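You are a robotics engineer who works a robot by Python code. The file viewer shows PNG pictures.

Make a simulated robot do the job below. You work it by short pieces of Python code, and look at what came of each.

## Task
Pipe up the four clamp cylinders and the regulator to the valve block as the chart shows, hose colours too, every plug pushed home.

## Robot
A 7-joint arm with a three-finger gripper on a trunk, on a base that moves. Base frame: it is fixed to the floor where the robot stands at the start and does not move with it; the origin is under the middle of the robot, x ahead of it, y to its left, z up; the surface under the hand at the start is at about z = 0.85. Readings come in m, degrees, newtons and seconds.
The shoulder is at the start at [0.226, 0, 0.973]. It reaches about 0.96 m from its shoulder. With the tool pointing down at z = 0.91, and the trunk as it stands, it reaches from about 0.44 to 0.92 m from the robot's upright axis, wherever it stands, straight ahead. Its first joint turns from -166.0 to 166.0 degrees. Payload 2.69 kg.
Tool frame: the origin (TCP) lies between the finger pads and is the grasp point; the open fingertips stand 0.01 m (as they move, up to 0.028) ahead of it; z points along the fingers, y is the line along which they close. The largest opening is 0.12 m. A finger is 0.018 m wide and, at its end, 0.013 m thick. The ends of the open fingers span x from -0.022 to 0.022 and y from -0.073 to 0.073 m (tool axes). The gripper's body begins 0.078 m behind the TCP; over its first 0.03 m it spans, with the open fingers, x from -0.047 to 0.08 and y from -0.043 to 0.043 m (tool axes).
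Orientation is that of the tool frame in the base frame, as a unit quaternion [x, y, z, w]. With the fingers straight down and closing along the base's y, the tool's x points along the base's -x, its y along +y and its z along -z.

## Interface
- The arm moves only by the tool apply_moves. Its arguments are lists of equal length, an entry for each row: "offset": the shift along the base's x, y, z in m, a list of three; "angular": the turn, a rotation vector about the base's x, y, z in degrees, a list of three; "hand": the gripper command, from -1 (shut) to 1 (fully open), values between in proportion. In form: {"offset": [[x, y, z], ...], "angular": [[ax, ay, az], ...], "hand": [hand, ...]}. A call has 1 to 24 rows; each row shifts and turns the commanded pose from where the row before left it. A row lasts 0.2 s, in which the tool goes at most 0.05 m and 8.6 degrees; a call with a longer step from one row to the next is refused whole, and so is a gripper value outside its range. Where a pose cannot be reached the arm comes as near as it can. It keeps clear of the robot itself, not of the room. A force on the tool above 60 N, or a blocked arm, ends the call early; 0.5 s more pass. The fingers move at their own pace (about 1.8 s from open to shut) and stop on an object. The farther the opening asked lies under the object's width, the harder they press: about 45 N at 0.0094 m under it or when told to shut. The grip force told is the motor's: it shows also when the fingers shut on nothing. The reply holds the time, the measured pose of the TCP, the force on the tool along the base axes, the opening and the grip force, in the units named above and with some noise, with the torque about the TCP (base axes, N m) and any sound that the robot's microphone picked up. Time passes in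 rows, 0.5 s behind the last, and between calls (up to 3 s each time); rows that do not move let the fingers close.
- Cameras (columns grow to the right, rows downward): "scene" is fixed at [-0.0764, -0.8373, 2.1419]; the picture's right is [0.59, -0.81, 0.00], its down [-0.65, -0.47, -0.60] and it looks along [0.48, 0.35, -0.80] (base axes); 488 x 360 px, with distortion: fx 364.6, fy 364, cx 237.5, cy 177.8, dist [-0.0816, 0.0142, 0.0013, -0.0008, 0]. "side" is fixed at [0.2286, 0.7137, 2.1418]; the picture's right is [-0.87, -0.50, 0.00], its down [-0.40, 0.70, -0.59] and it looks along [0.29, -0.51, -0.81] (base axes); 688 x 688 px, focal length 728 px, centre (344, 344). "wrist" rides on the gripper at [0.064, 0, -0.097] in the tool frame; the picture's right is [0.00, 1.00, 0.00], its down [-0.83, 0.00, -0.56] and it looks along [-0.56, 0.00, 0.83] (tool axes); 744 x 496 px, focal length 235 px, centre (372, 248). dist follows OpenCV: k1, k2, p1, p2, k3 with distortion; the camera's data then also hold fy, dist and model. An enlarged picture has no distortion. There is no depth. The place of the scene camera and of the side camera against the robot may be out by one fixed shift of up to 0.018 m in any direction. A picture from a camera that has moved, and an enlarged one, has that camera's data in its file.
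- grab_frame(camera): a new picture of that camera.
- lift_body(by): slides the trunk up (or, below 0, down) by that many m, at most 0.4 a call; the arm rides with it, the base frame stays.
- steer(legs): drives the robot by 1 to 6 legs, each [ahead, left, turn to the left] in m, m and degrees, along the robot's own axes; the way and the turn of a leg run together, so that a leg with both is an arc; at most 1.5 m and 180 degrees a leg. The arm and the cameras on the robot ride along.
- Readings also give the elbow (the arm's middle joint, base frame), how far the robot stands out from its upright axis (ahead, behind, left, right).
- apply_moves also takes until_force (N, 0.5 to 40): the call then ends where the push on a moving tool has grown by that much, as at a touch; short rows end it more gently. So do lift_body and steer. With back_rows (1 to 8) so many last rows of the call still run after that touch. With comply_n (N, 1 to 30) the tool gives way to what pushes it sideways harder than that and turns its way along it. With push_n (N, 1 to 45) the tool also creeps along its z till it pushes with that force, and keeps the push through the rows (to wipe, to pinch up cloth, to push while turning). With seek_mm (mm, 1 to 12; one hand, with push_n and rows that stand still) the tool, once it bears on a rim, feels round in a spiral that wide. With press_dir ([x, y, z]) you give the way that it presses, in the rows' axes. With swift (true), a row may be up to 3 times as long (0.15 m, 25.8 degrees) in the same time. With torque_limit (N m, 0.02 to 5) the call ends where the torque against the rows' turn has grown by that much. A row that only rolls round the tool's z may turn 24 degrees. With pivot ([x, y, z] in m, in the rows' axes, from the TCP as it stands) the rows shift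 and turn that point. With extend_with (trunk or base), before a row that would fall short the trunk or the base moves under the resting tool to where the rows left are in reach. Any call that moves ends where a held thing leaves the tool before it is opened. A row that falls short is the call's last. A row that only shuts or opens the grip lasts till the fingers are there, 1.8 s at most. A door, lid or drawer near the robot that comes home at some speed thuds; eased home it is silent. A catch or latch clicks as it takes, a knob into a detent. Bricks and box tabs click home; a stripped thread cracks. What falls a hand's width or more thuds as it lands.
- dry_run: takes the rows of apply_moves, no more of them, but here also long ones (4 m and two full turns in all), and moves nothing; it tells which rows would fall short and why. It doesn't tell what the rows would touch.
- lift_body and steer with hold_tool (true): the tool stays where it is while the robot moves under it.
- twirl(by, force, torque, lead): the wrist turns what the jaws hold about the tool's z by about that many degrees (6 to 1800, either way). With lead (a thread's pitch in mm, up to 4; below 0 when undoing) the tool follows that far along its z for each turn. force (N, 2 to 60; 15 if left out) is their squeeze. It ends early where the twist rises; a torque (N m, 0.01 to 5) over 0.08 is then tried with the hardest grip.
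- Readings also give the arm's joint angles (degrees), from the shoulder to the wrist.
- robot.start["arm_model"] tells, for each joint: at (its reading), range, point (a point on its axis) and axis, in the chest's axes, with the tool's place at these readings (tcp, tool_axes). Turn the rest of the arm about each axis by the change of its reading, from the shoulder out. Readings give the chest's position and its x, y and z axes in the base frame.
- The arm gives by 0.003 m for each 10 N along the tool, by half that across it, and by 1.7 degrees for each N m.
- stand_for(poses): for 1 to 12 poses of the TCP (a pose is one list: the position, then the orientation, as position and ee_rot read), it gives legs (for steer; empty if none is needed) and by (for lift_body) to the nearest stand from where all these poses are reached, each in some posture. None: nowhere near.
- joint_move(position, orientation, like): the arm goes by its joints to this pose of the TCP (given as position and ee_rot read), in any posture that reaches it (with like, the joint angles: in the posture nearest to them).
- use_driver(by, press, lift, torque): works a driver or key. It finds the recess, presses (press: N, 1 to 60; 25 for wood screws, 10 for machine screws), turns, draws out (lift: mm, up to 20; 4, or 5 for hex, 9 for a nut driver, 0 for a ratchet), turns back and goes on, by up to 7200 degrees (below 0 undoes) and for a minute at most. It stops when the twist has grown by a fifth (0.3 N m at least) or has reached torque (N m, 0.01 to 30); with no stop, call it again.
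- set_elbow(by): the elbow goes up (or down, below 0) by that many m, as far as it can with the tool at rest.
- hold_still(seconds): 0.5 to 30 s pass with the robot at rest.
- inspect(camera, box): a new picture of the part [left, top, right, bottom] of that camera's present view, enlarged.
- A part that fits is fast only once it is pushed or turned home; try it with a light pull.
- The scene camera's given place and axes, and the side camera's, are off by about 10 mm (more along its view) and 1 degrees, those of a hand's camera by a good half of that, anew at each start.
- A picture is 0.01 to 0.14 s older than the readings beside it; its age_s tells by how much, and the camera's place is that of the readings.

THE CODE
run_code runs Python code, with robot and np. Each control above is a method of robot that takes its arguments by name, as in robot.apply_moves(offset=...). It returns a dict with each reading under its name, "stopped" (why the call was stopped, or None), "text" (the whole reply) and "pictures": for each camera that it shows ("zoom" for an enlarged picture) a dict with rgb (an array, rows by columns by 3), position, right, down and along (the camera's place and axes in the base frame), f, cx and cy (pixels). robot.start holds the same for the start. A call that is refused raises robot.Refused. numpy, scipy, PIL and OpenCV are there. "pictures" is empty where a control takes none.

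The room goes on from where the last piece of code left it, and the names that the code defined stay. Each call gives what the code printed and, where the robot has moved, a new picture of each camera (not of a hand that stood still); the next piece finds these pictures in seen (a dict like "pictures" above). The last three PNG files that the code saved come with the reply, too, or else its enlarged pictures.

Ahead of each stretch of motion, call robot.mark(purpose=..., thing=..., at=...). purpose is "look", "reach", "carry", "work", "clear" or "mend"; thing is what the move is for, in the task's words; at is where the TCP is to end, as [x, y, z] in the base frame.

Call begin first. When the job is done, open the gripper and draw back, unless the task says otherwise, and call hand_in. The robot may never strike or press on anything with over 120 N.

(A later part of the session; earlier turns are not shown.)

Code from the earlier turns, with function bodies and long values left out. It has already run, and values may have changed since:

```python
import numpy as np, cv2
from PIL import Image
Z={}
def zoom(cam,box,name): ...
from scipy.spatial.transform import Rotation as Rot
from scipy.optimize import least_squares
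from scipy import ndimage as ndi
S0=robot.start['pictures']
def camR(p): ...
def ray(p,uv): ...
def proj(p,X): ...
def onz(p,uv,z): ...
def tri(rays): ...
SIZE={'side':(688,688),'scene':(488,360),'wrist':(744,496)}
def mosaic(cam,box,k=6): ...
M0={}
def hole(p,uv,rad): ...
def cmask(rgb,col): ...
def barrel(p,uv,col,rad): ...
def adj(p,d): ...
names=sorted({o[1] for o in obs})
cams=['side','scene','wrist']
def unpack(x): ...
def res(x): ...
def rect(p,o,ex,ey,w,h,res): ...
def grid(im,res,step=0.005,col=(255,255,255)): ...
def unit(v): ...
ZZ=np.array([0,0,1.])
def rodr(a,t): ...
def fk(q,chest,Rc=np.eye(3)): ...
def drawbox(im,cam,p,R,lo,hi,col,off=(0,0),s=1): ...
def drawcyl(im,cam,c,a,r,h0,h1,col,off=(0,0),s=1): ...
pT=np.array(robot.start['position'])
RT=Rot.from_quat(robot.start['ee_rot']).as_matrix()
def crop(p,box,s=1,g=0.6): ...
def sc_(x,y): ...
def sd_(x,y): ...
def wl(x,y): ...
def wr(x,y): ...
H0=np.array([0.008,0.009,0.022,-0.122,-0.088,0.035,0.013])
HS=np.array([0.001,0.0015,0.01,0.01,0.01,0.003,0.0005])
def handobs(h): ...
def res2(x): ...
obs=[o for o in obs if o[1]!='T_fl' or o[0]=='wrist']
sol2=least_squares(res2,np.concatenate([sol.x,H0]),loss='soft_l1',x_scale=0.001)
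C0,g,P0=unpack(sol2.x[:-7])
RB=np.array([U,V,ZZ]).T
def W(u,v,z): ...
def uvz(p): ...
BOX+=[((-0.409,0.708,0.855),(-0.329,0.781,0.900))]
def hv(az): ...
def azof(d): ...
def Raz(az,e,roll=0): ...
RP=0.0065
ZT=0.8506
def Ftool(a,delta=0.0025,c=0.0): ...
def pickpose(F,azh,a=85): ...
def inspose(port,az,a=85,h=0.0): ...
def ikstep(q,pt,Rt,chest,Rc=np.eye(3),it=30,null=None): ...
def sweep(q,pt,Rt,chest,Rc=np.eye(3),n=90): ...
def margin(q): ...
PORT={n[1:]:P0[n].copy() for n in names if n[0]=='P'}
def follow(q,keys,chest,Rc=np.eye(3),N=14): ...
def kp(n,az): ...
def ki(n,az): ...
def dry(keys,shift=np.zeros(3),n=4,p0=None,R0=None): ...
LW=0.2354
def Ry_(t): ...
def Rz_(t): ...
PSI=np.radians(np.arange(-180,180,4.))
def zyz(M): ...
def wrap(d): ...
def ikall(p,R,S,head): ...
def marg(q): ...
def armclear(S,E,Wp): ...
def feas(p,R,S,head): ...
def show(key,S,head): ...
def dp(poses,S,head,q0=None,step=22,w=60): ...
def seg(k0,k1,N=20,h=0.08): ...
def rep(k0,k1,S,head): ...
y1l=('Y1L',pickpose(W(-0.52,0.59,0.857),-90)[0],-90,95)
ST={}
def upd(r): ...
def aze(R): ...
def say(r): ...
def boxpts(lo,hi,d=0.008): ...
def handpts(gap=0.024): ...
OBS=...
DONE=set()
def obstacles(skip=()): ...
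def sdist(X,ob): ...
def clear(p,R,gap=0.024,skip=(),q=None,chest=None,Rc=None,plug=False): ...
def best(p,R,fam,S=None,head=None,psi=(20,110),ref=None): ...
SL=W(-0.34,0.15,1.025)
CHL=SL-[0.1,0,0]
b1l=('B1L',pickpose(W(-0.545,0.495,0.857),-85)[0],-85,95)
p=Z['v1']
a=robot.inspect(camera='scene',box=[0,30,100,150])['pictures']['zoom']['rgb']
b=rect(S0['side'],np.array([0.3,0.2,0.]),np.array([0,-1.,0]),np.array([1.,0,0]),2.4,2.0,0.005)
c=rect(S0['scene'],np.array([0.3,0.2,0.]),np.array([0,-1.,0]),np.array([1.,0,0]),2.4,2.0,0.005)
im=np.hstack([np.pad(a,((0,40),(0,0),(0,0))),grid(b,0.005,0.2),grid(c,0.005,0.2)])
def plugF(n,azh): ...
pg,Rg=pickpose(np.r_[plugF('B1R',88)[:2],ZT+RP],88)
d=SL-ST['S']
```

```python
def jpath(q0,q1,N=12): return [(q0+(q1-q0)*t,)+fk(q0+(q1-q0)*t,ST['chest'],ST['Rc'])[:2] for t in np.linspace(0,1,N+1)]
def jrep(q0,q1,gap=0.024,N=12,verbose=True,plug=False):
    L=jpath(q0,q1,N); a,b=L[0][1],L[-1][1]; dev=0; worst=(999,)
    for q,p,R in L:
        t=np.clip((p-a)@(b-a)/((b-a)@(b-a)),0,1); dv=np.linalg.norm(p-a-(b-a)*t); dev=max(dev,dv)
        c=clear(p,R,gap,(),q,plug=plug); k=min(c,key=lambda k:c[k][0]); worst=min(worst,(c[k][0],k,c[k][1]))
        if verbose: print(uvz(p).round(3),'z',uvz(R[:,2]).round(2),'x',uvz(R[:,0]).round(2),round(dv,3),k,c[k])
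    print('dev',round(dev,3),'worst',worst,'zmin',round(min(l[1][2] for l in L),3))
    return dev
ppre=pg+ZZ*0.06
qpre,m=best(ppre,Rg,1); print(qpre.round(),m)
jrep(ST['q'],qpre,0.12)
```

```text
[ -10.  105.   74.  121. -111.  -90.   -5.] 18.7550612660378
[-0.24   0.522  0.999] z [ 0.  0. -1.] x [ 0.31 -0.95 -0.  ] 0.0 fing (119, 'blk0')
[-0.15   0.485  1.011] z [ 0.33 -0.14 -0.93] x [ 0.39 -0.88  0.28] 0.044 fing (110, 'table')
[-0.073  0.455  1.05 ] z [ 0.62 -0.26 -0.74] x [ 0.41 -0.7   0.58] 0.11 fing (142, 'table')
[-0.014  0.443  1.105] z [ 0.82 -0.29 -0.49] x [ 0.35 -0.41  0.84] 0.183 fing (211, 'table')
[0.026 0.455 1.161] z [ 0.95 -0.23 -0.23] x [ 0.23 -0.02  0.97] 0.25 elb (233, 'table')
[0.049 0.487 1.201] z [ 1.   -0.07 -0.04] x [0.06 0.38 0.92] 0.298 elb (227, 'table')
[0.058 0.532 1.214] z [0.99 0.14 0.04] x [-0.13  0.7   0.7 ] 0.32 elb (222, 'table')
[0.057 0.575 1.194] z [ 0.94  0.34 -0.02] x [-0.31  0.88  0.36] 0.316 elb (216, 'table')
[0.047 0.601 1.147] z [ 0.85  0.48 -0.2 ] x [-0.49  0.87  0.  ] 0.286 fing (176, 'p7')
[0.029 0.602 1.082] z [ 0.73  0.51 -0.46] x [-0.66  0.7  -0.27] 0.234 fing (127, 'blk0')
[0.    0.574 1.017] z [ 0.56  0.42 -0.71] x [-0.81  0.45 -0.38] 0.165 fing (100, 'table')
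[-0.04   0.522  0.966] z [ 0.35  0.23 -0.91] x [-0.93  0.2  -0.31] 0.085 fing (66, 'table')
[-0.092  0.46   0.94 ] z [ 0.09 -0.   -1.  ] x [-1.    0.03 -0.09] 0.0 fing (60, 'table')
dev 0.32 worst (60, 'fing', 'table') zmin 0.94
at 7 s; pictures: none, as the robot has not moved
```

```python
from scipy.optimize import minimize
def plen(qs,N=8):
    P=[];pen=0
    for a,b in zip(qs[:-1],qs[1:]):
        for t in np.linspace(0,1,N+1): P.append(fk(a+(b-a)*t,ST['chest'],ST['Rc'])[0])
    P=np.array(P); return np.linalg.norm(np.diff(P,axis=0),axis=1).sum(),P
def viaopt(q0,q1,zmin,frac=0.5):
    def cost(qm):
        L,P=plen([q0,qm,q1]); jl=np.abs(qm-q0).max()+np.abs(q1-qm).max()
        return L+3*np.maximum(0,zmin-P[2:-2,2]).sum()+0.0005*jl+0.01*np.maximum(0,5-marg(qm))+2e-6*((qm-q0-(q1-q0)*frac)**2).sum()+0.003*abs(qm[5]-(q0[5]+(q1[5]-q0[5])*frac))
    r=minimize(cost,q0+(q1-q0)*frac,method='Powell',options=dict(maxfev=2500,xtol=0.05,ftol=1e-3)); return r.x
qm=viaopt(ST['q'],qpre,0.96,0.38); print(qm.round(),plen([ST['q'],qm,qpre])[0])
jrep(ST['q'],qm,0.08,6); jrep(qm,qpre,0.024,8)
```

```text
[-62. 119.  90. 142.  -8.  21.  56.] 0.548924515667471
[-0.24   0.522  0.999] z [ 0.  0. -1.] x [ 0.31 -0.95 -0.  ] 0.0 fing (120, 'table')
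[-0.216  0.487  0.976] z [ 0.2  -0.14 -0.97] x [ 0.46 -0.86  0.22] 0.024 fing (88, 'table')
[-0.191  0.459  0.968] z [ 0.41 -0.23 -0.88] x [ 0.58 -0.69  0.45] 0.036 fing (75, 'table')
[-0.169  0.444  0.97 ] z [ 0.61 -0.25 -0.76] x [ 0.64 -0.42  0.65] 0.04 fing (82, 'table')
[-0.154  0.445  0.977] z [ 0.77 -0.18 -0.61] x [ 0.61 -0.08  0.79] 0.039 fing (97, 'table')
[-0.151  0.459  0.981] z [ 0.87 -0.04 -0.49] x [0.48 0.27 0.83] 0.026 fing (96, 'table')
[-0.163  0.483  0.977] z [ 0.9   0.15 -0.41] x [0.26 0.58 0.77] 0.0 fing (82, 'table')
dev 0.04 worst (75, 'fing', 'table') zmin 0.968
[-0.163  0.483  0.977] z [ 0.9   0.15 -0.41] x [0.26 0.58 0.77] 0.0 fing (96, 'table')
[-0.134  0.538  1.011] z [ 0.89  0.32 -0.32] x [-0.03  0.74  0.67] 0.071 fing (124, 'blk0')
[-0.115  0.583  1.03 ] z [ 0.84  0.47 -0.29] x [-0.3   0.83  0.47] 0.123 fing (116, 'blk0')
[-0.102  0.614  1.03 ] z [ 0.75  0.57 -0.34] x [-0.52  0.82  0.22] 0.154 fing (103, 'p3')
[-0.092  0.625  1.014] z [ 0.65  0.6  -0.47] x [-0.69  0.72 -0.04] 0.163 fing (82, 'p3')
[-0.083  0.613  0.987] z [ 0.54  0.55 -0.63] x [-0.81  0.54 -0.22] 0.15 fing (63, 'blk0')
[-0.078  0.577  0.96 ] z [ 0.42  0.42 -0.8 ] x [-0.9   0.32 -0.3 ] 0.116 fing (58, 'blk0')
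[-0.08   0.523  0.942] z [ 0.27  0.22 -0.94] x [-0.96  0.14 -0.25] 0.063 fing (57, 'table')
[-0.092  0.46   0.94 ] z [ 0.09 -0.   -1.  ] x [-1.    0.03 -0.09] 0.0 fing (60, 'table')
dev 0.163 worst (57, 'fing', 'table') zmin 0.94
at 7 s; pictures: none, as the robot has not moved
```

```python
from scipy.spatial.transform import Slerp
def H(gap): return float(np.clip(gap/0.06-1,-1,1))
def resample(poses,vmax=0.042,wmax=8.2,nmin=1,ramp=2.0,N=None):
    P=np.array([p for p,R in poses]); Rs=Rot.from_matrix([R for p,R in poses])
    ds=np.maximum(np.linalg.norm(np.diff(P,axis=0),axis=1)/vmax,np.degrees((Rs[1:]*Rs[:-1].inv()).magnitude())/wmax)+1e-6
    s=np.r_[0,np.cumsum(ds)]
    def prof(n):
        k=np.arange(n)+0.5; v=np.minimum(1,np.minimum(k,n-k)/ramp) if ramp else np.ones(n); return v
    n=nmin
    while prof(n).sum()<s[-1]: n+=1
    if N: n=max(n,N)
    v=prof(n); sk=np.minimum(np.cumsum(v)/v.sum()*s[-1],s[-1]); sl=Slerp(s,Rs)
    return [(np.array([np.interp(x,s,P[:,i]) for i in range(3)]),sl(x).as_matrix()) for x in sk]
CMD={}
def base():
    if CMD and np.linalg.norm(CMD['p']-ST['p'])<0.0025 and np.degrees(Rot.from_matrix(CMD['R']@ST['R'].T).magnitude())<1: return CMD['p'],CMD['R']
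    return ST['p'],ST['R']
def torows(L,p=None,R=None):
    if p is None: p,R=ST['p'],ST['R']
    off=[];ang=[]
    for pt,Rt in L:
        off.append((pt-p).tolist()); ang.append(np.degrees(Rot.from_matrix(Rt@R.T).as_rotvec()).tolist()); p,R=pt,Rt
    return off,ang
def dryL(L,hand=0):
    if len(L)>24: idx=np.unique(np.linspace(0,len(L)-1,24).round().astype(int)); L=[L[i] for i in idx]
    off,ang=torows(L); return robot.dry_run(offset=off,angular=ang,hand=[hand]*len(off))['text']
def run(L,hand,**kw):
    off,ang=torows(L); hand=[hand]*len(L) if np.isscalar(hand) else list(hand)
    n=int(np.ceil(len(L)/24)); cuts=np.linspace(0,len(L),n+1).round().astype(int)
    for a,b in zip(cuts[:-1],cuts[1:]):
        r=say(robot.apply_moves(offset=off[a:b],angular=ang[a:b],hand=hand[a:b],**kw))
        if r['stopped']: break
    print('  miss mm',(uvz(ST['p']-L[-1][0])*1000).round(1),'deg',np.degrees(uvz(Rot.from_matrix(ST['R']@L[-1][1].T).as_rotvec())).round(2))
    return r
def cur(): return (ST['p'].copy(),ST['R'].copy())
jp=[(p+ZZ*0.015*i/12,R) for i,(q,p,R) in enumerate(jpath(ST['q'],qm,12))]
L=resample([cur()]+jp[1:]); print(len(L)); tx=dryL(L); print(tx)
if tx.startswith('every'):
    run(L,H(0.024))
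    print(ST['r']['pictures'].keys())
```

```text
18
every row is in reach
t 11.1 uvz [-0.1644  0.4812  0.994 ] az/e/roll [-66.5  25.   28.9] F [-0.   0.1  0.1] gap 0.0245 grip 0.0 q [-61 102  82 141  35  27  13] S [-0.34   0.151  1.027] stop: None ["joints allow a turn about the tool's z of: [190.0, -230.0]"]
  miss mm [-1.2 -1.3  1.8] deg [ 0.16  0.   -0.2 ]
dict_keys([])
at 11 s; pictures: scene, wrist, side
```

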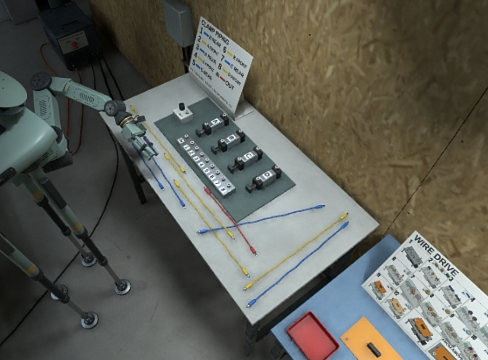

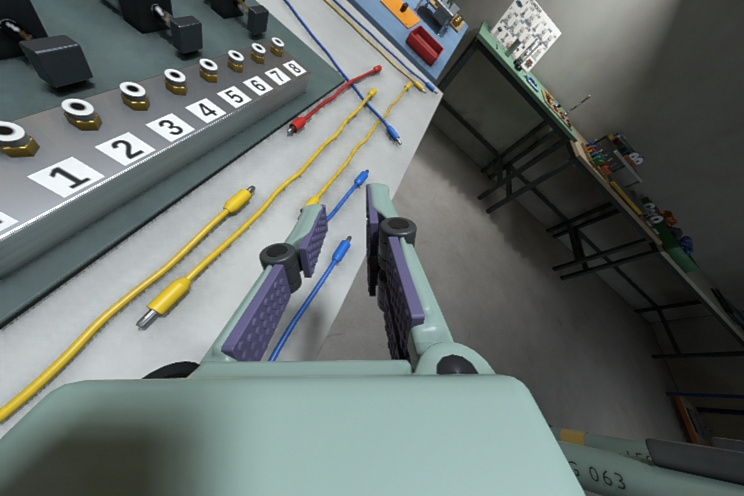

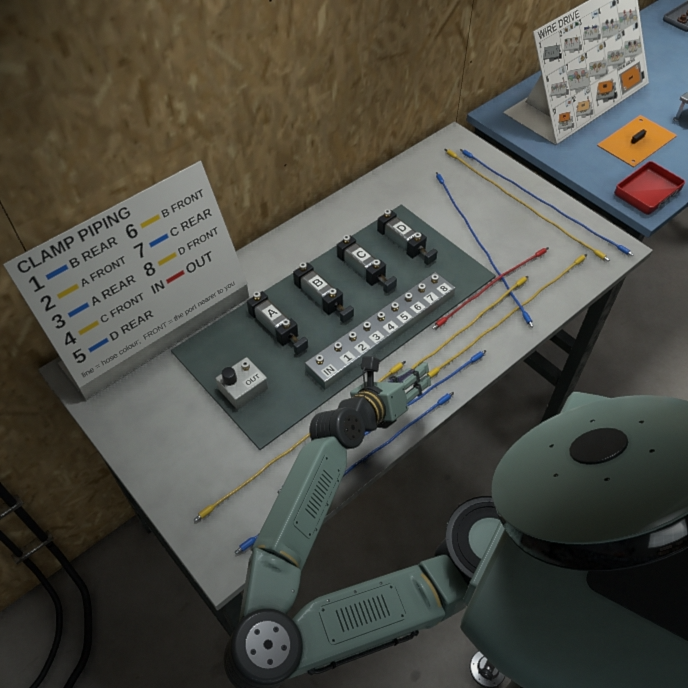

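```python
for i in range(3):
    r=robot.grab_frame(camera='wrist'); p=r['pictures']['wrist']; print(list(r.keys()),p['position'],p['along'],p['age_s'])
def camtool(p): return ST['R'].T@(p['position']-ST['p']), camR(p)@ST['R']
print(camtool(p)); print(RT.T@(S0['wrist']['position']-pT))
print(fk(ST['q'],ST['chest'],ST['Rc'])[0]-ST['p'])
M1=mosaic('wrist',[0,20,440,340],4)
Ms1=mosaic('side',[300,270,460,385],6)
Image.fromarray(M1['rgb']).save('v1.png')
```

```text
['stopped', 'text', 'taken', 'pictures'] [0.5533 0.0643 1.0826] [-0.383  -0.5086 -0.771 ] 0.043
['stopped', 'text', 'taken', 'pictures'] [0.5533 0.0643 1.0826] [-0.383  -0.5086 -0.771 ] 0.043
['stopped', 'text', 'taken', 'pictures'] [0.5533 0.0643 1.0826] [-0.383  -0.5086 -0.771 ] 0.043
(array([ 0.06428482, -0.00090454, -0.09575663]), array([[ 0.00604475,  0.99999886,  0.00202923],
       [-0.83032058,  0.00618177, -0.55717345],
       [-0.55714352,  0.00172311,  0.83029639]]))
[ 0.0635  0.0006 -0.0972]
[ 1.87662368e-03 -1.48716366e-03  8.68384923e-05]
at 11 s; pictures: v1.png
```

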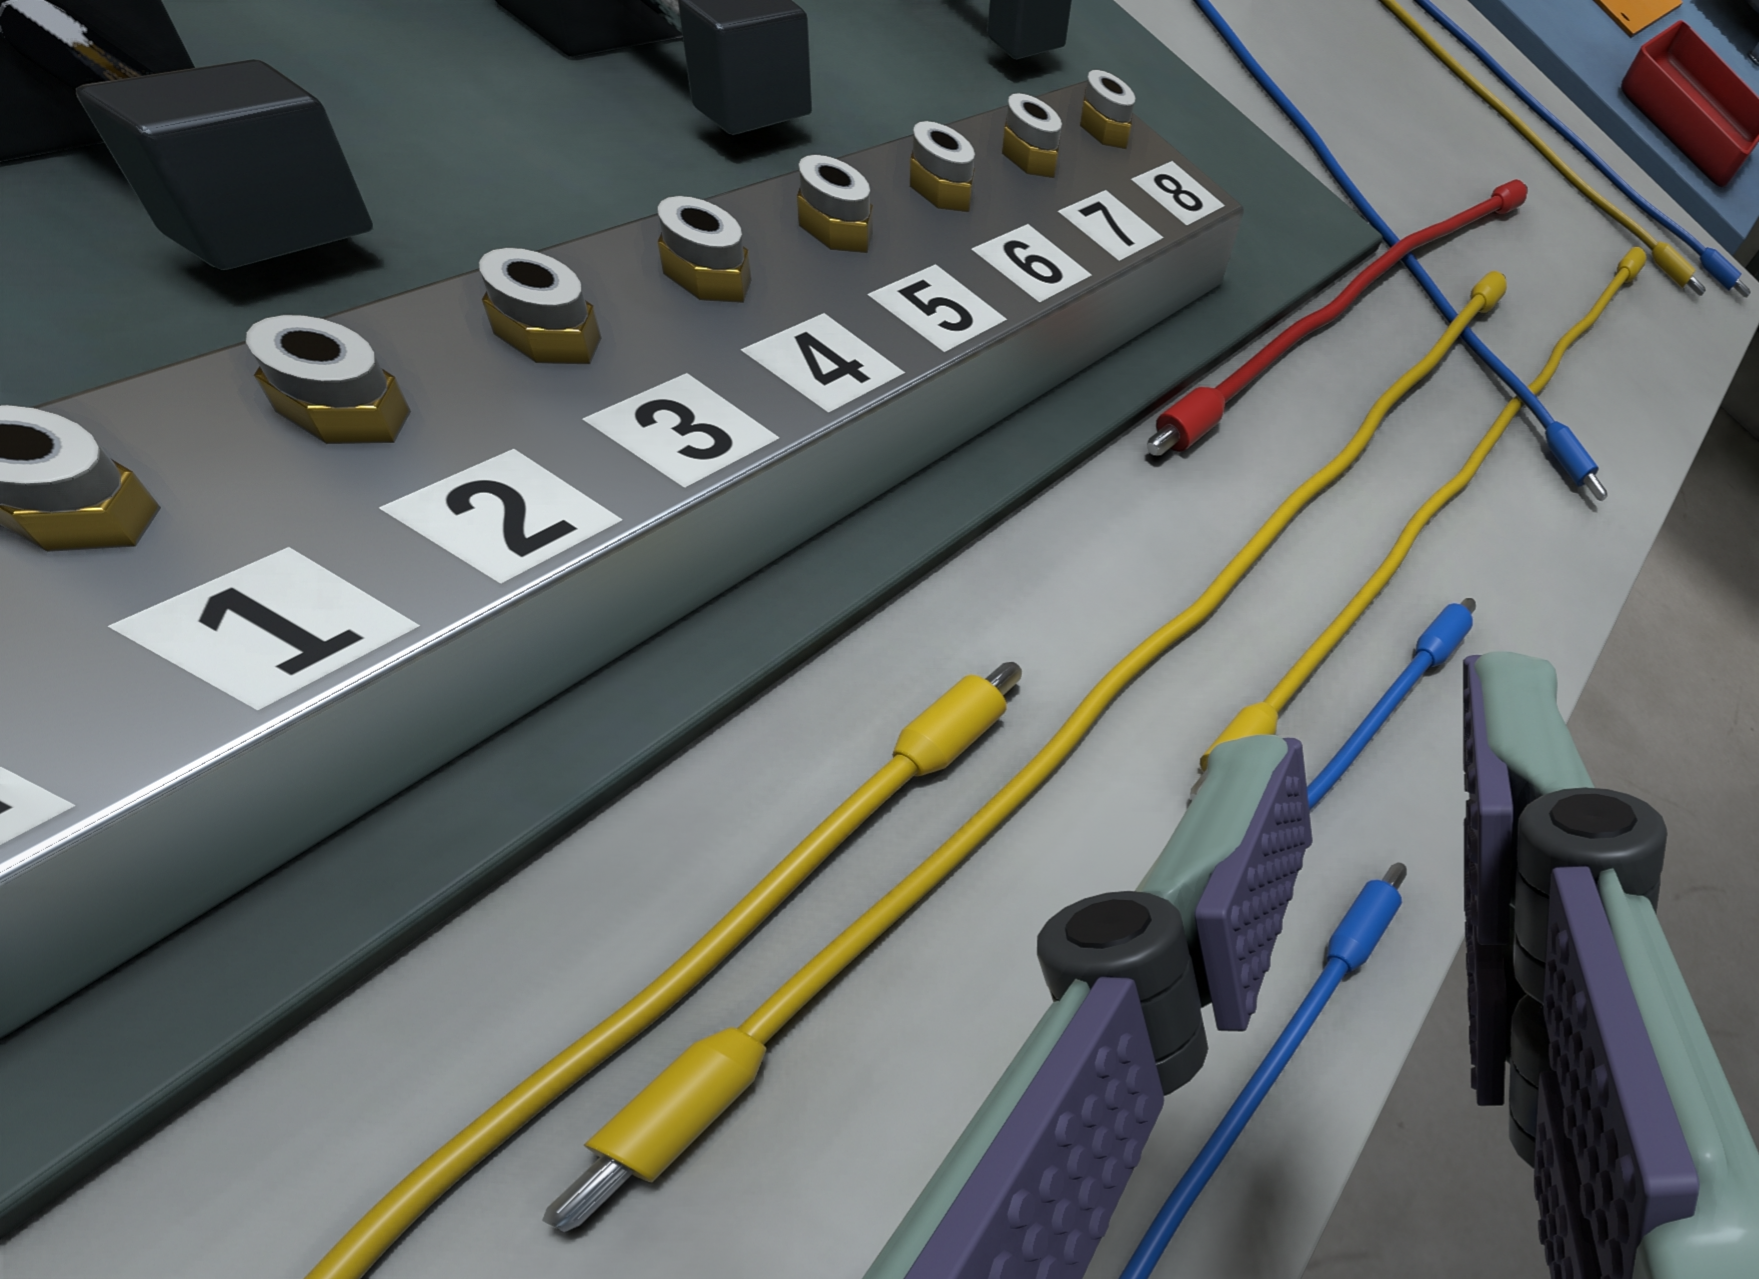

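```python
print(ST['r']['text']); print(np.round(Rot.from_matrix(L[-1][1]).as_quat(),4), L[-1][0].round(4))
print(seen['wrist']['position'],seen['wrist']['right'])
def nrm(p,uv): return np.array([(uv[0]-p['cx'])/p['f'],(uv[1]-p['cy'])/p['f']])
def ortho(p): U_,_,Vt=np.linalg.svd(camR(p)); return U_@Vt
# views: dict(cam,pos,C(rows right/down/along),obs{name:(xy,sigma)})
VIEWS=[]
for c in cams:
    VIEWS.append(dict(cam=c,pos=M0[c]['position'],C=ortho(M0[c]),obs={n:(nrm(M0[c],uv),s/M0[c]['f']) for cc,n,uv,s in obs if cc==c}))
v=dict(cam='wrist',pos=M1['position'],C=ortho(M1),obs={})
for k,uv,rad in [('2',(311,346),22),('3',(530,274),18),('4',(698,220),15),('5',(834,176),13),('6',(942,142),11),('7',(1033,112),10),('8',(1110,87),9)]:
    h=hole(M1,uv,rad); v['obs']['P'+k]=(nrm(M1,h[0]),0.8/M1['f'])
for k,uv,rad in [('Y1R',(950,724),30),('Y2L',(675,1105),40),('B1R',(1365,925),22),('B2R',(1445,635),17),('RL',(1193,417),22),('B3F',(1570,452),14)]:
    b=barrel(M1,uv,k[0].lower(),rad); v['obs']['G'+k]=(nrm(M1,b),4/M1['f'])
VIEWS.append(v)
for k in '2345':
    uv=proj(adj(Ms1,sol2.x[:6]),PORT[k])[0]; h=hole(Ms1,uv,9); VIEWS[0]['obs']['P'+k]=(nrm(Ms1,h[0]),0.6/Ms1['f'])
HOB=[(c,nrm(M0[c],uv),s/M0[c]['f']) for c,X,uv,s in handobs(H0)]
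CAL={c:np.zeros(6) for c in cams}
for i,c in enumerate(cams):
    Cc=ortho(M0[c]); CAL[c]=np.r_[Cc@sol2.x[6*i:6*i+3],Cc@sol2.x[6*i+3:6*i+6]]
def truecam(pos,C,d): return pos+C.T@d[:3], rodv(d[3:6]).T@C
def rodv(v):
    t=np.linalg.norm(v); return np.eye(3) if t<1e-12 else rodr(v/t,t)
def cal(p,cam=None):
    cam=cam or p['cam']; q=dict(p); q['cam']=cam; q['position'],Cc=truecam(np.array(p['position']),ortho(p),CAL[cam]); q['right'],q['down'],q['along']=Cc; return q
GG=g.copy(); HH=sol2.x[-7:].copy(); PP={n:P0[n].copy() for n in names}
EXTRA=[]
def BA(sp=0.0005,sr=0.001,verbose=True):
    global GG,HH
    wv=[i for i,v in enumerate(VIEWS) if v['cam']=='wrist']; nn=len(names)
    def un(x): return {c:x[6*i:6*i+6] for i,c in enumerate(cams)},x[18:23],x[23:30],x[30:30+3*nn].reshape(-1,3),x[30+3*nn:].reshape(-1,6)
    ix={n:i for i,n in enumerate(names)}
    pre=[(np.array([ix[n] for n in v['obs']]),np.array([o[0] for o in v['obs'].values()]),np.array([o[1] for o in v['obs'].values()])) for v in VIEWS]
    def rs(x,det=False):
        K,g,h,P,E=un(x); r=[]; D=[];TC=[]
        for i,v in enumerate(VIEWS):
            d=K[v['cam']]+(E[wv.index(i)] if i in wv else 0); o,Cc=truecam(v['pos'],v['C'],d); TC.append((o,Cc))
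            c=(P[pre[i][0]]-o)@Cc.T; e=(c[:,:2]/c[:,2:]-pre[i][1]); r.append((e/pre[i][2][:,None]).ravel()); D.append(e*c[:,2:]*1000)
        if det: return D
        for (c,X,_,_),(c2,xy,s) in zip(handobs(h),HOB):
            o,Cc=TC[cams.index(c)]; cc=Cc@(X-o); r.append((cc[:2]/cc[2]-xy)/s/1.5)
        for c in cams: r.append(K[c]/([0.012]*6 if c!='wrist' else [0.007]*3+[0.01]*3))
        r.append((h-H0)/HS); r.append((E/([sp]*3+[sr]*3)).ravel())
        zt,zv,zc,zg,zp=g; r.append([(zt-0.85)/0.003,(zg-zt-0.007)/0.001,(zp-zt-0.004)/0.002])
        for f in EXTRA: r.append(f(g,P,ix))
        for n in names:
            z=P[ix[n],2]
            if n[0]=='G': r.append([(z-zg)/0.001])
            elif n[0]=='T': r.append([(z-zt)/0.001])
            elif n[0]=='C': r.append([(z-zp)/0.001])
            elif n[1:] in ['IN']+list('12345678'): r.append([(z-zv)/0.0001])
            elif n!='POUT': r.append([(z-zc)/0.0001])
        return np.concatenate(r)
    x0=np.concatenate([CAL[c] for c in cams]+[GG,HH]+[PP[n] for n in names]+[VIEWS[i].get('E',np.zeros(6)) for i in wv])
    s=least_squares(rs,x0,loss='soft_l1',x_scale=0.001,max_nfev=30); K,GG,HH,P,E=un(s.x)
    for c in cams: CAL[c]=K[c].copy()
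    for n in names: PP[n]=P[ix[n]].copy()
    for i,e in zip(wv,E): VIEWS[i]['E']=e.copy()
    for k in PORT: PORT[k]=PP['P'+k].copy()
    if verbose:
        print('cost',round(s.cost,1),'g',GG.round(4),'wrist',CAL['wrist'].round(4)); print((E*1000).round(1))
        print('rms mm',[round(float(np.sqrt((d**2).mean())),2) for d in rs(s.x,True)]); print({k:uvz(PORT[k]).round(4).tolist() for k in ['IN','1','8','AR','DR']})
BA()
```

```text
time: 11.1
position: [0.5085, 0.0056, 0.994]
ee_rot: [0.7, -0.464, 0.224, 0.494]
contact_force: [0.1, 0.0, 0.1]
ft_torque: [0.01, 0.01, 0.03]
finger_gap: 0.0245
gripper_force: 0.0
joint angles: [-61.0, 102.5, 81.5, 141.0, 35.3, 26.8, 13.0]
elbow: [0.4493, 0.5664, 1.1077]
joints allow a turn about the tool's z of: [190.0, -230.0]
trunk travel left (down, up): [-0.603, 0.01]
robot x, y, heading: [0.0216, 0.2762, 0.3]
stands out: [0.576, 0.306, 0.356, 0.308]
chest position: [0.1497, 0.2753, 1.027]
chest axes: [[1.0, -0.0001, 0.0], [0.0001, 1.0, 0.0], [0.0, 0.0, 1.0]]
[ 0.7015 -0.4624  0.2238  0.494 ] [0.5094 0.0041 0.9922]
[0.5533 0.0643 1.0826] [-0.8688 -0.0853  0.4878]
cost 17.1 g [0.8495 0.9033 0.9162 0.857  0.8542] wrist [ 0.0125  0.0011 -0.0087 -0.005   0.0194  0.0033]
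[[-0.2  0.   0.2 -0.2 -0.1 -0.2]
 [ 0.3 -0.  -0.3  0.1  0.2  0.2]]
rms mm [0.24, 0.46, 0.24, 0.3]
{'IN': [-0.2238, 0.6826, 0.9033], '1': [-0.1738, 0.6826, 0.9033], '8': [0.1135, 0.6827, 0.9033], 'AR': [-0.2236, 0.8964, 0.9162], 'DR': [0.1668, 0.8966, 0.9162]}
at 11 s; pictures: none, as the robot has not moved
```

```python
ZT=float(GG[0]); OBS[0]=('table',(-0.67,0.428,0.80),(0.606,1.085,ZT))
MNT=[(RT.T@(S0['wrist']['position']-pT),ortho(S0['wrist'])@RT)]
def sync():
    p=robot.grab_frame(camera='wrist')['pictures']['wrist']; p['cam']='wrist'; ST['w']=p
    r=ST['r']; pr=np.array(r['position']); Rr=Rot.from_quat(r['ee_rot']).as_matrix()
    MNT.append((Rr.T@(p['position']-pr),ortho(p)@Rr))
    return MNT[-1]
sync()
def jmove(p,R,q):
    r=say(robot.joint_move(position=[float(x) for x in p],orientation=Rot.from_matrix(R).as_quat().tolist(),like=[float(x) for x in q]))
    print('  miss mm',(uvz(ST['p']-p)*1000).round(1),'deg',np.degrees(uvz(Rot.from_matrix(ST['R']@R.T).as_rotvec())).round(2)); sync(); return r
ppre=pg+ZZ*0.045
qpre,m=best(ppre,Rg,1); print(qpre.round(),m)
dev=jrep(ST['q'],qpre,0.024,8)
if dev<0.19: jmove(ppre,Rg,qpre)
```

```text
[ -10.  107.   77.  123. -111.  -86.   -4.] 16.50922714852382
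[-0.164  0.483  0.994] z [ 0.9   0.15 -0.41] x [0.26 0.58 0.77] 0.0 fing (114, 'table')
[-0.122  0.514  1.055] z [ 0.96  0.22 -0.19] x [-0.04  0.75  0.66] 0.08 body (170, 'table')
[-0.098  0.557  1.093] z [ 0.93  0.35 -0.06] x [-0.3   0.86  0.4 ] 0.14 fing (189, 'blk0')
[-0.084  0.601  1.1  ] z [ 0.86  0.51 -0.06] x [-0.5   0.86  0.09] 0.177 fing (178, 'p4')
[-0.074  0.631  1.075] z [ 0.76  0.62 -0.2 ] x [-0.65  0.73 -0.2 ] 0.191 fing (143, 'p4')
[-0.066  0.633  1.028] z [ 0.64  0.63 -0.44] x [-0.77  0.51 -0.39] 0.181 fing (95, 'p4')
[-0.064  0.601  0.976] z [ 0.5   0.51 -0.7 ] x [-0.86  0.27 -0.42] 0.145 fing (64, 'blk0')
[-0.072  0.539  0.937] z [ 0.32  0.28 -0.9 ] x [-0.95  0.09 -0.31] 0.082 fing (52, 'table')
[-0.092  0.46   0.925] z [ 0.09 -0.   -1.  ] x [-1.    0.03 -0.09] 0.0 fing (46, 'table')
dev 0.191 worst (46, 'fing', 'table') zmin 0.925
at 11 s; pictures: none, as the robot has not moved
```

```python
jmove(ppre,Rg,qpre)
for m in MNT: print(m[0].round(4),m[1].round(4).tolist())
```

```text
t 14.9 uvz [-0.0917  0.4596  0.9262] az/e/roll [88.1 95.  -0.1] F [0.5 0.2 0.5] gap 0.0245 grip 0.0 q [ -10  105   76  122 -110  -89   -5] S [-0.339  0.153  1.025] stop: None []
  miss mm [-0.4 -0.6  0.8] deg [-0.11  0.04  0.09]
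[ 0.0635  0.0006 -0.0972] [[0.0035, 1.0, 0.0002], [-0.8313, 0.003, -0.5558], [-0.5558, 0.0018, 0.8313]]
[ 0.0643 -0.0009 -0.0958] [[0.0061, 1.0, 0.002], [-0.8304, 0.0062, -0.5572], [-0.5572, 0.0017, 0.8304]]
[ 0.0633 -0.0005 -0.0948] [[0.0045, 1.0, 0.0029], [-0.8315, 0.0053, -0.5555], [-0.5555, 0.0001, 0.8315]]
at 15 s; pictures: scene, wrist, side
```

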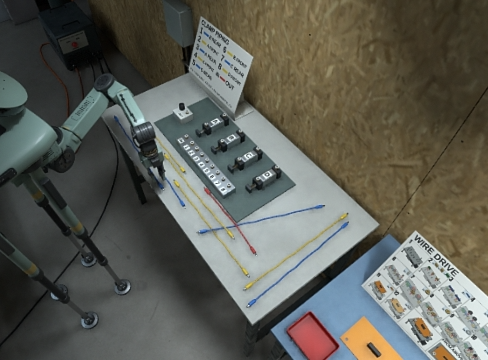

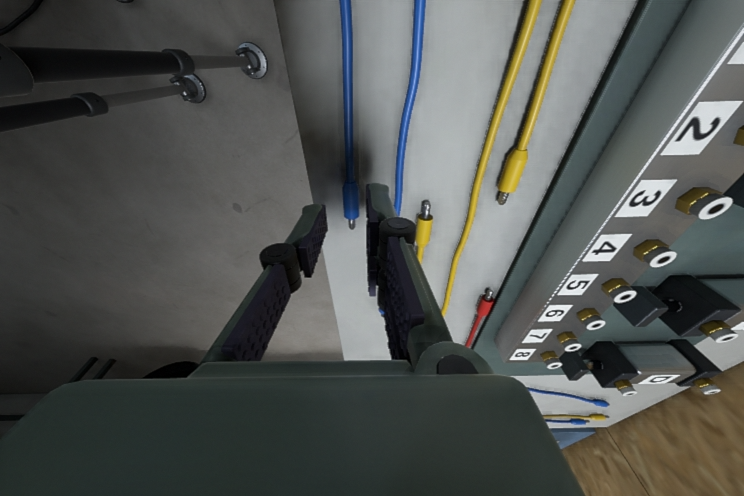

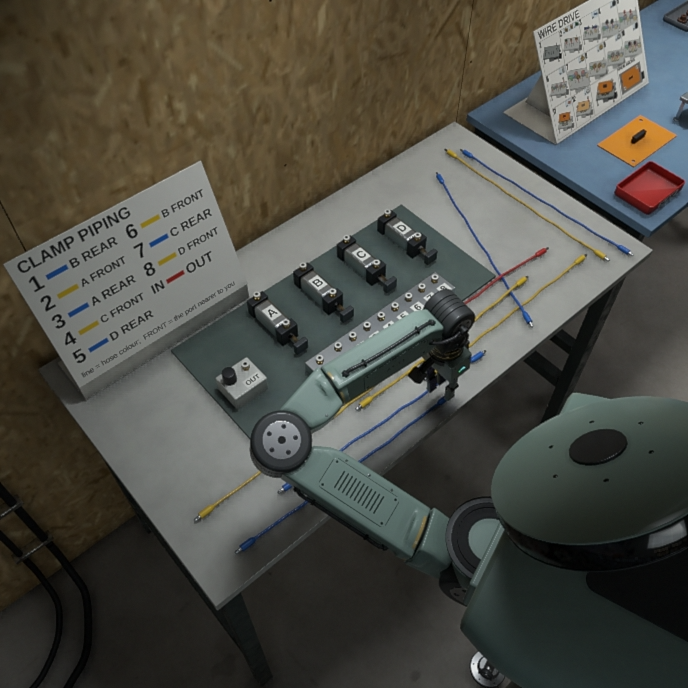

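```python
def look(cam,X,k=6,half=None):
    """enlarged, calibrated picture centred on world point X"""
    base_=cal(ST['w']) if cam=='wrist' else cal(S0[cam],cam)
    uv=proj(base_,X)[0]; Wd,Hd=SIZE[cam]
    if ((np.array(X)-base_['position'])@base_['along'])<=0 or not(0<uv[0]<Wd and 0<uv[1]<Hd): return None
    tw,th=Wd/k,Hd/k; x=float(np.clip(uv[0]-tw/2,0,Wd-tw)); y=float(np.clip(uv[1]-th/2,0,Hd-th))
    p=robot.inspect(camera=cam,box=[x,y,x+tw,y+th])['pictures']['zoom']; p['cam']=cam; q=cal(p); q['raw']=p; return q
def addview(keys,show=True,tol=0.003):
    v=None; ims=[]
    for k in keys:
        p=look('wrist',PORT[k])
        if p is None: continue
        uv=proj(p,PORT[k])[0]; z=(PORT[k]-p['position'])@p['along']; rad=0.0035*p['f']/z
        if not(rad*2<uv[0]<744-rad*2 and rad*2<uv[1]<496-rad*2): continue
        h=hole(p,uv,rad)
        if h is None or np.linalg.norm(h[0]-uv)*z/p['f']>tol or h[1]<0.5*rad*rad: print('no',k); continue
        if v is None: v=dict(cam='wrist',pos=p['raw']['position'],C=ortho(p['raw']),obs={})
        v['obs']['P'+k]=(nrm(p,h[0]),1.0/p['f']); print(k,((h[0]-uv)*z/p['f']*1000).round(2),end='; ')
    if v: VIEWS.append(v)
    print(); return v
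PL=dict(L=0.024,T=0.030,r=0.0065,rt=0.0039,pin=0.0135)
TH=np.linspace(0,2*np.pi,48,endpoint=False)
def plugpts(F,d,pl=PL):
    e1=unit(np.cross(d,[0.31,0.52,0.79])); e2=np.cross(d,e1); c=np.outer(np.cos(TH),e1)+np.outer(np.sin(TH),e2)
    return np.vstack([F+c*pl['r'],F-d*pl['L']+c*pl['r'],F-d*pl['T']+c*pl['rt']])
def pinpts(F,d,pl=PL):
    e1=unit(np.cross(d,[0.31,0.52,0.79])); e2=np.cross(d,e1); c=np.outer(np.cos(TH),e1)+np.outer(np.sin(TH),e2)
    return np.vstack([F+c*0.003,F+d*(pl['pin']-0.0015)+c*0.003,F+d*pl['pin']+c*0.002])
def cdiff(rgb,col):
    a=rgb.astype(np.float32); r,g,b=a[...,0],a[...,1],a[...,2]
    m={'b':b-r,'y':(r+g)/2-b,'r':r-(g+b)/2}[col]; return cv2.GaussianBlur(m/np.sqrt(r+g+b+30),(0,0),0.8)
def hidden(o,X,tool):
    if tool is None: return np.zeros(len(X),bool)
    p,R,gap=tool; g=gap/2-0.0003; a=R.T@(o-p); B=(X-p)@R; out=np.zeros(len(X),bool)
    for lo,hi in [((-0.0225,g,-0.008),(-0.0035,g+0.014,0.0285)),((0.0035,g,-0.008),(0.0225,g+0.014,0.0285)),((-0.0095,-g-0.014,-0.008),(0.0095,-g,0.0285)),((-0.023,g+0.002,-0.08),(0.023,g+0.02,-0.006)),((-0.01,-g-0.02,-0.08),(0.01,-g-0.002,-0.006)),((-0.027,-0.043,-0.137),(0.027,0.043,-0.08))]:
        D=B-a; D[np.abs(D)<1e-9]=1e-9; t0=(np.array(lo)-a)/D; t1=(np.array(hi)-a)/D; tn=np.minimum(t0,t1).max(1); tf=np.maximum(t0,t1).min(1)
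        out|=(tn<tf)&(tn<1.0)&(tf>0)
    return out
def fitplug(pics,col,model,x0,prior,tool=None,wins=(0.004,0.0025,0.0015,0.001,0.0008),pl=lambda x:PL):
    x=np.array(x0,float); maps=[cdiff(p['rgb'],col) for p in pics]; used=[]
    for win in wins:
        F,d=model(x); X=plugpts(F,d,pl(x)); C=[]; used=[]
        for p,m in zip(pics,maps):
            uv=proj(p,X); sc=p['f']/((F-p['position'])@p['along']); hl=cv2.convexHull(uv.astype(np.float32),returnPoints=False).ravel(); cen=uv.mean(0); I=[];
            for i,j in zip(hl,np.roll(hl,-1)):
                ln=np.linalg.norm(uv[j]-uv[i]); n=max(1,int(ln/sc/0.001))
                if ln<1e-6: continue
                nv=np.array([uv[j][1]-uv[i][1],uv[i][0]-uv[j][0]])/ln; nv*=np.sign(nv@(uv[i]-cen))
                for t in (np.arange(n)+.5)/n: I.append((i,j,t,nv[0],nv[1]))
            I=np.array(I); i,j,t,nv=I[:,0].astype(int),I[:,1].astype(int),I[:,2:3],I[:,3:]
            Xs=X[i]*(1-t)+X[j]*t; q=proj(p,Xs); ok=~hidden(p['position'],Xs,tool)
            w=max(3.,win*sc); s=np.linspace(-w,w,41); sx=(q[:,:1]+nv[:,:1]*s-.5).astype(np.float32); sy=(q[:,1:]+nv[:,1:]*s-.5).astype(np.float32)
            pr=cv2.remap(m,sx,sy,cv2.INTER_LINEAR,borderMode=cv2.BORDER_REPLICATE); gr=-(pr[:,2:]-pr[:,:-2]); gr=ndi.uniform_filter1d(gr,3,axis=1); k=gr.argmax(1)
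            inner=np.percentile(m[np.clip(q[:,1].astype(int),0,m.shape[0]-1)//2+int(np.clip(cen[1],0,m.shape[0]-1))//2,np.clip(q[:,0].astype(int),0,m.shape[1]-1)//2+int(np.clip(cen[0],0,m.shape[1]-1))//2],80)
            drop=np.array([a[:b+2].max()-a[b+1:].min() for a,b in zip(pr,k)]); outv=np.array([a[b+1:].min() for a,b in zip(pr,k)])
            ok&=(k>0)&(k<38)&(drop>max(0.6,0.3*inner))&(outv<0.5*max(inner,1))
            e=q+nv*s[k+1][:,None]; C.append((p,i[ok],j[ok],t[ok],nv[ok],e[ok],sc)); used.append(e[ok])
        def rs(x):
            X=plugpts(*model(x),pl(x)); r=[prior(x)]
            for p,i,j,t,nv,e,sc in C:
                if len(i): r.append(((proj(p,X[i]*(1-t)+X[j]*t)-e)*nv).sum(1)/max(1.0,sc*win*0.15))
            return np.concatenate(r)
        s_=least_squares(rs,x,loss='cauchy',x_scale=0.001); x=s_.x
    return x,used,s_
def draw(p,F,d,used=None,size=0.03,out=420,port=None,g=0.65):
    c=proj(p,F-d*0.006)[0]; sc=p['f']/((F-p['position'])@p['along']); s=out/(2*size*sc); o=c-size*sc
    im=cv2.warpAffine(p['rgb'],np.array([[s,0,(.5-o[0])*s-.5],[0,s,(.5-o[1])*s-.5]]),(out,out),flags=cv2.INTER_CUBIC); im=np.clip(255*(im/255.)**g,0,255).astype(np.uint8)
    for X,col in ((plugpts(F,d),(0,255,0)),(pinpts(F,d),(255,0,255))):
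        h=cv2.convexHull((((proj(p,X)-o)*s-.5)*16).astype(np.int32)); cv2.polylines(im,[h],True,col,1,cv2.LINE_AA,4)
    if used is not None:
        for e in used: cv2.circle(im,tuple(((e-o)*s).astype(int).tolist()),1,(255,0,0),-1)
    if port is not None:
        X=port+0.0075*np.stack([np.cos(TH),np.sin(TH),0*TH],1); cv2.polylines(im,[(((proj(p,X)-o)*s-.5)*16).astype(np.int32)],True,(0,255,255),1,cv2.LINE_AA,4)
    return im
def tool():
    mp=np.array([0.064,0,-0.097])*0.5+0.5*np.mean([m[0] for m in MNT],0) if len(MNT)<12 else np.mean([m[0] for m in MNT],0)
    U_,_,Vt=np.linalg.svd(np.mean([m[1] for m in MNT],0)); R=ortho(ST['w']).T@(U_@Vt); return ST['w']['position']-R@mp,R
addview(['3','4','5','6','7','8','DF','CF','DR']); BA()
ZT=float(GG[0])
F0_=plugF('B1R',88); F0_[2]=ZT+RP
pw=look('wrist',F0_+hv(88)*0.008)
mod=lambda x:(np.array([x[0],x[1],ZT+RP+x[3]]),-hv(np.degrees(x[2]*20)))
x,us,s_=fitplug([pw],'b',mod,[F0_[0],F0_[1],np.radians(88)/20,0,0.024,0.030,0.0065,0.0039],lambda x:np.array([x[3]/0.0001]),tool=tool()+(ST['gap'],),pl=lambda x:dict(L=x[4],T=x[5],r=x[6],rt=x[7]))
F,d=mod(x); print(uvz(F).round(4),azof(-d),x[4:].round(4),uvz(F0_).round(4))
Image.fromarray(np.hstack([draw(pw,F,d,us[0],out=496),crop(pw,(0,0,744,496))])).save('v1.png')
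```

```text
no 3
no 4
no 5
no 6
no 7
no 8
no DF
no CF
no DR

cost 17.1 g [0.8495 0.9033 0.9162 0.857  0.8542] wrist [ 0.0125  0.0011 -0.0087 -0.005   0.0194  0.0033]
[[-0.2  0.   0.2 -0.2 -0.1 -0.2]
 [ 0.3 -0.  -0.3  0.1  0.2  0.2]]
rms mm [0.24, 0.46, 0.24, 0.3]
{'IN': [-0.2238, 0.6826, 0.9033], '1': [-0.1738, 0.6826, 0.9033], '8': [0.1135, 0.6827, 0.9033], 'AR': [-0.2236, 0.8964, 0.9162], 'DR': [0.1668, 0.8966, 0.9162]}
[-0.067   0.4577  0.856 ] 87.60643987533537 [0.0233 0.0262 0.0062 0.0053] [-0.0645  0.4593  0.856 ]
at 15 s; pictures: v1.png
```

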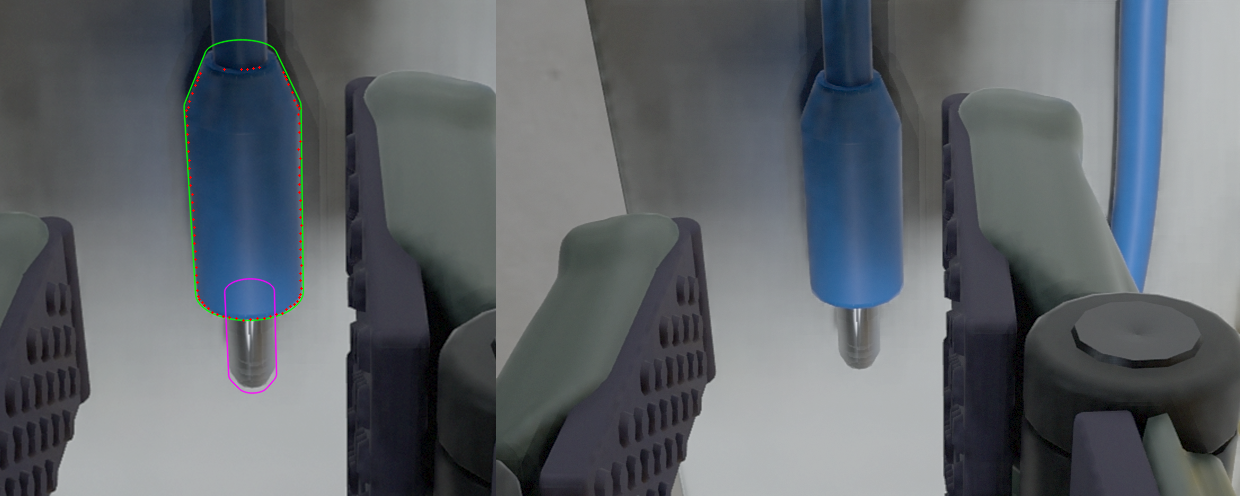

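```python
M2=mosaic('wrist',[530,170,744,410],4); c2_=cal(M2); im=M2['rgb'].copy()
for k in PORT:
    uv=proj(c2_,PORT[k])[0]; cv2.drawMarker(im,(int(uv[0]),int(uv[1])),(255,0,0),0,10,1)
print(im.shape)
Image.fromarray(im).save('v1.png')
```

```text
(959, 855, 3)
at 15 s; pictures: v1.png
```

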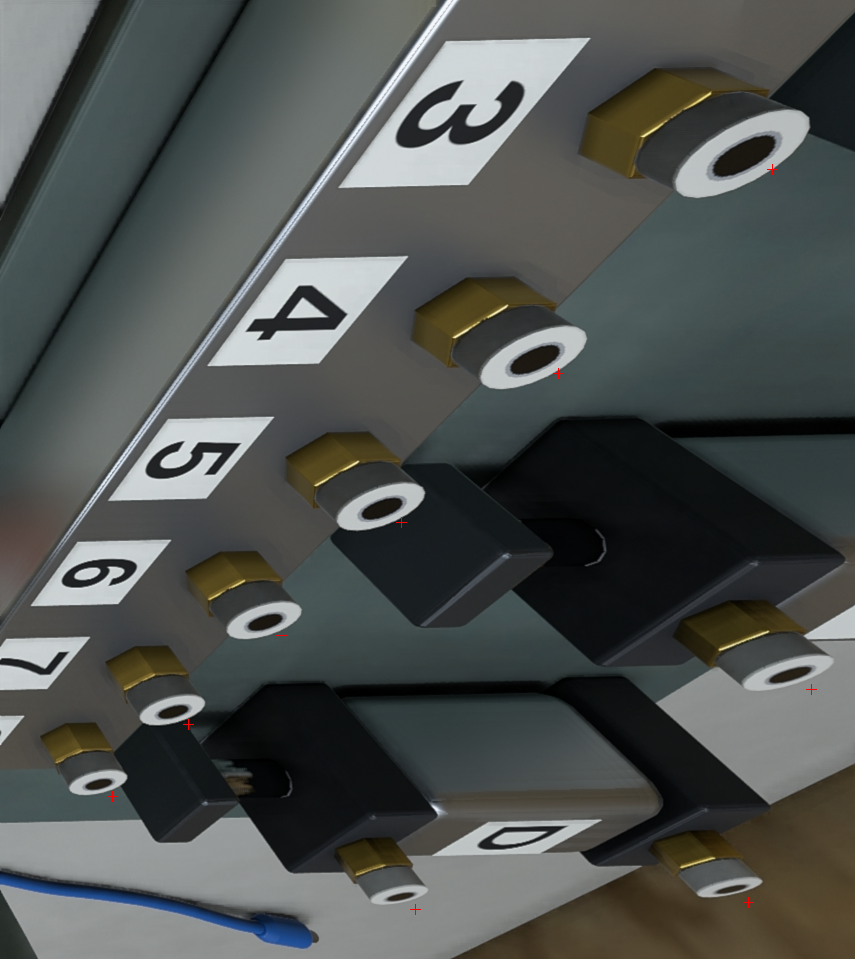

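```python
v=dict(cam='wrist',pos=M2['position'],C=ortho(M2),obs={})
for k,uv,rad in [('3',(744,154),24),('4',(534,359),18),('5',(381,509),15),('6',(264,622),12),('7',(172,712),10),('8',(98,784),9),('CF',(788,673),14),('DF',(400,896),9),('DR',(730,888),9)]:
    h=hole(M2,uv,rad)
    if h is None: print('no',k); continue
    v['obs']['P'+k]=(nrm(M2,h[0]),0.8/M2['f'])
M2b=mosaic('wrist',[330,130,550,330],4); c=cal(M2b)
for k,rad in [('Y1R',36),('B1R',28),('RL',24)]:
    b=barrel(M2b,proj(c,PP['G'+k])[0],k[0].lower(),rad)
    if b is not None: v['obs']['G'+k]=(nrm(M2b,b),4/M2b['f']); print(k,b-proj(c,PP['G'+k])[0])
VIEWS.append(v); BA(); print(HH.round(4), CAL['side'].round(4),CAL['scene'].round(4))
```

```text
Y1R [-15.3749056  -16.72301258]
B1R [ -9.24808374 -11.97923509]
RL [ -9.04115523 -10.34642397]
cost 24.4 g [0.8488 0.9028 0.9158 0.8563 0.8535] wrist [ 0.0135  0.0016 -0.0093 -0.0067  0.0183  0.0066]
[[-0.9 -0.6  0.5  0.5 -0.4 -0.3]
 [ 0.1 -0.1  0.   0.   0.1  0.1]
 [ 0.6  1.1 -0.6 -0.6  0.4  0.3]]
rms mm [0.26, 0.46, 0.3, 0.26, 0.18]
{'IN': [-0.2234, 0.6833, 0.9028], '1': [-0.1732, 0.6831, 0.9028], '8': [0.115, 0.6819, 0.9028], 'AR': [-0.2224, 0.8979, 0.9158], 'DR': [0.1691, 0.8964, 0.9158]}
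[ 0.0089  0.0097  0.0174 -0.1274 -0.0912  0.0361  0.013 ] [-0.0038  0.0058  0.0037  0.0017 -0.0092 -0.0058] [ 0.      0.0074 -0.0085 -0.0099  0.0176  0.0066]
at 15 s; pictures: 129_zoom.png, 130_zoom.png, 131_zoom.png
```

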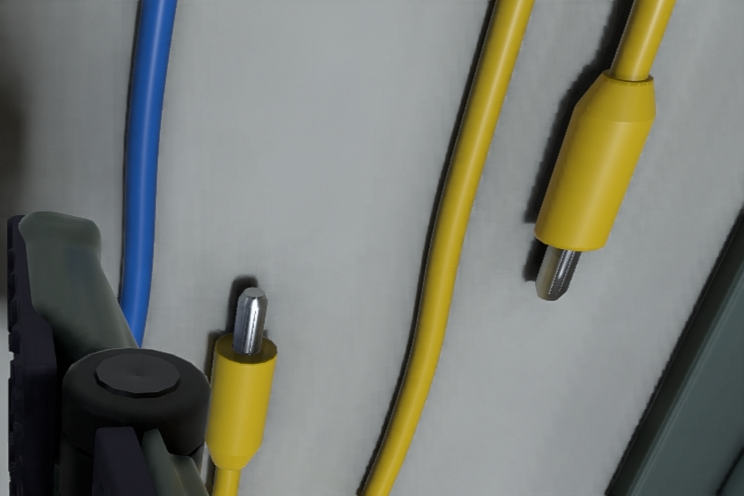

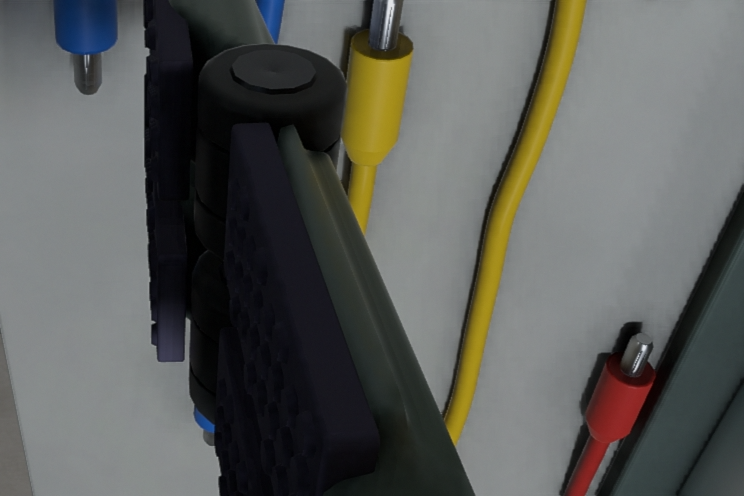

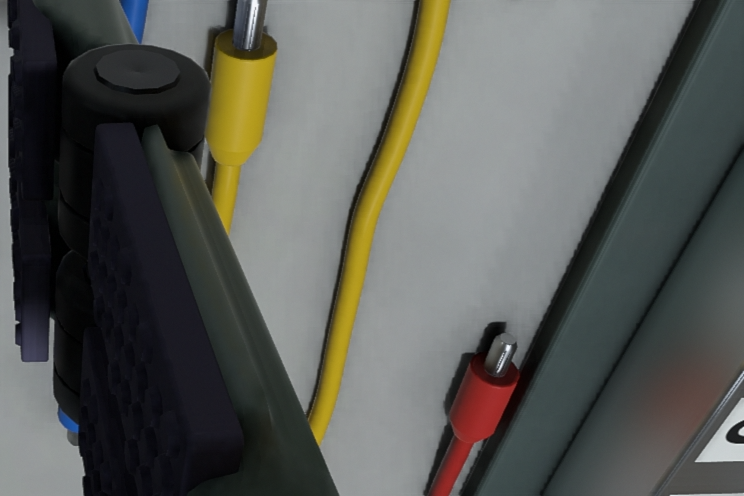

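```python
BA(sp=0.001,sr=0.0015)
ZT=float(GG[0]); OBS[0]=('table',(-0.67,0.428,0.80),(0.606,1.085,ZT))
# wrist camera in the tool frame, tied to the fingertips of the start picture
def settool():
    global CT,OT
    o,Cc=truecam(VIEWS[2]['pos'],VIEWS[2]['C'],CAL['wrist']+VIEWS[2]['E']); OT=RT.T@(o-pT); CT=Cc@RT
settool(); print(OT.round(4),CT.round(4))
def toolfrom(p): R=camR(p).T@CT; return p['position']-R@OT,R
pw=cal(pw['raw'])|{'raw':pw['raw']}
pt,Rt=toolfrom(pw); print('tool by cam',uvz(pt).round(4),np.round(aze(Rt),2),'reading',uvz(ST['p']).round(4),'mount',uvz(tool()[0]).round(4))
for uv,xx in [((196,220),0.0089),((210,398),-0.0089),((449,97),0.0219)]:
    o,dd=ray(pw,uv); o=Rt.T@(o-pt); dd=Rt.T@dd; print((o+dd*(xx-o[0])/dd[0]).round(4))
x,us,s_=fitplug([pw],'b',mod,[F[0],F[1],np.radians(88)/20,0],lambda x:np.array([x[3]/0.0001]),tool=(pt,Rt,ST['gap']))
F,d=mod(x); print(uvz(F).round(4),azof(-d))
Image.fromarray(draw(pw,F,d,us[0],out=496)).save('v1.png')
```

```text
cost 20.4 g [0.8494 0.9034 0.9164 0.8569 0.8542] wrist [ 0.0135  0.0016 -0.0094 -0.0066  0.0185  0.0055]
[[-1.  -0.5  0.6  0.4 -0.4 -0.4]
 [ 0.1 -0.3 -0.   0.3  0.1  0. ]
 [ 0.9  1.3 -0.8 -0.9  0.5  0.5]]
rms mm [0.25, 0.46, 0.29, 0.26, 0.17]
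{'IN': [-0.2235, 0.6829, 0.9034], '1': [-0.1734, 0.6827, 0.9034], '8': [0.1142, 0.682, 0.9034], 'AR': [-0.2227, 0.897, 0.9164], 'DR': [0.168, 0.8961, 0.9164]}
[ 0.0675  0.0131 -0.1051] [[ 0.0094  0.9998 -0.0178]
 [-0.8279 -0.0022 -0.5608]
 [-0.5607  0.02    0.8278]]
tool by cam [-0.0913  0.4593  0.9247] [88.13 94.96 -0.24] reading [-0.0917  0.4596  0.9262] mount [-0.0911  0.459   0.9246]
[ 0.0089 -0.013   0.0281]
[-0.0089 -0.0126  0.0229]
[0.0219 0.0126 0.0274]
[-0.064   0.4581  0.8523] 87.4277414780876
at 15 s; pictures: v1.png
```

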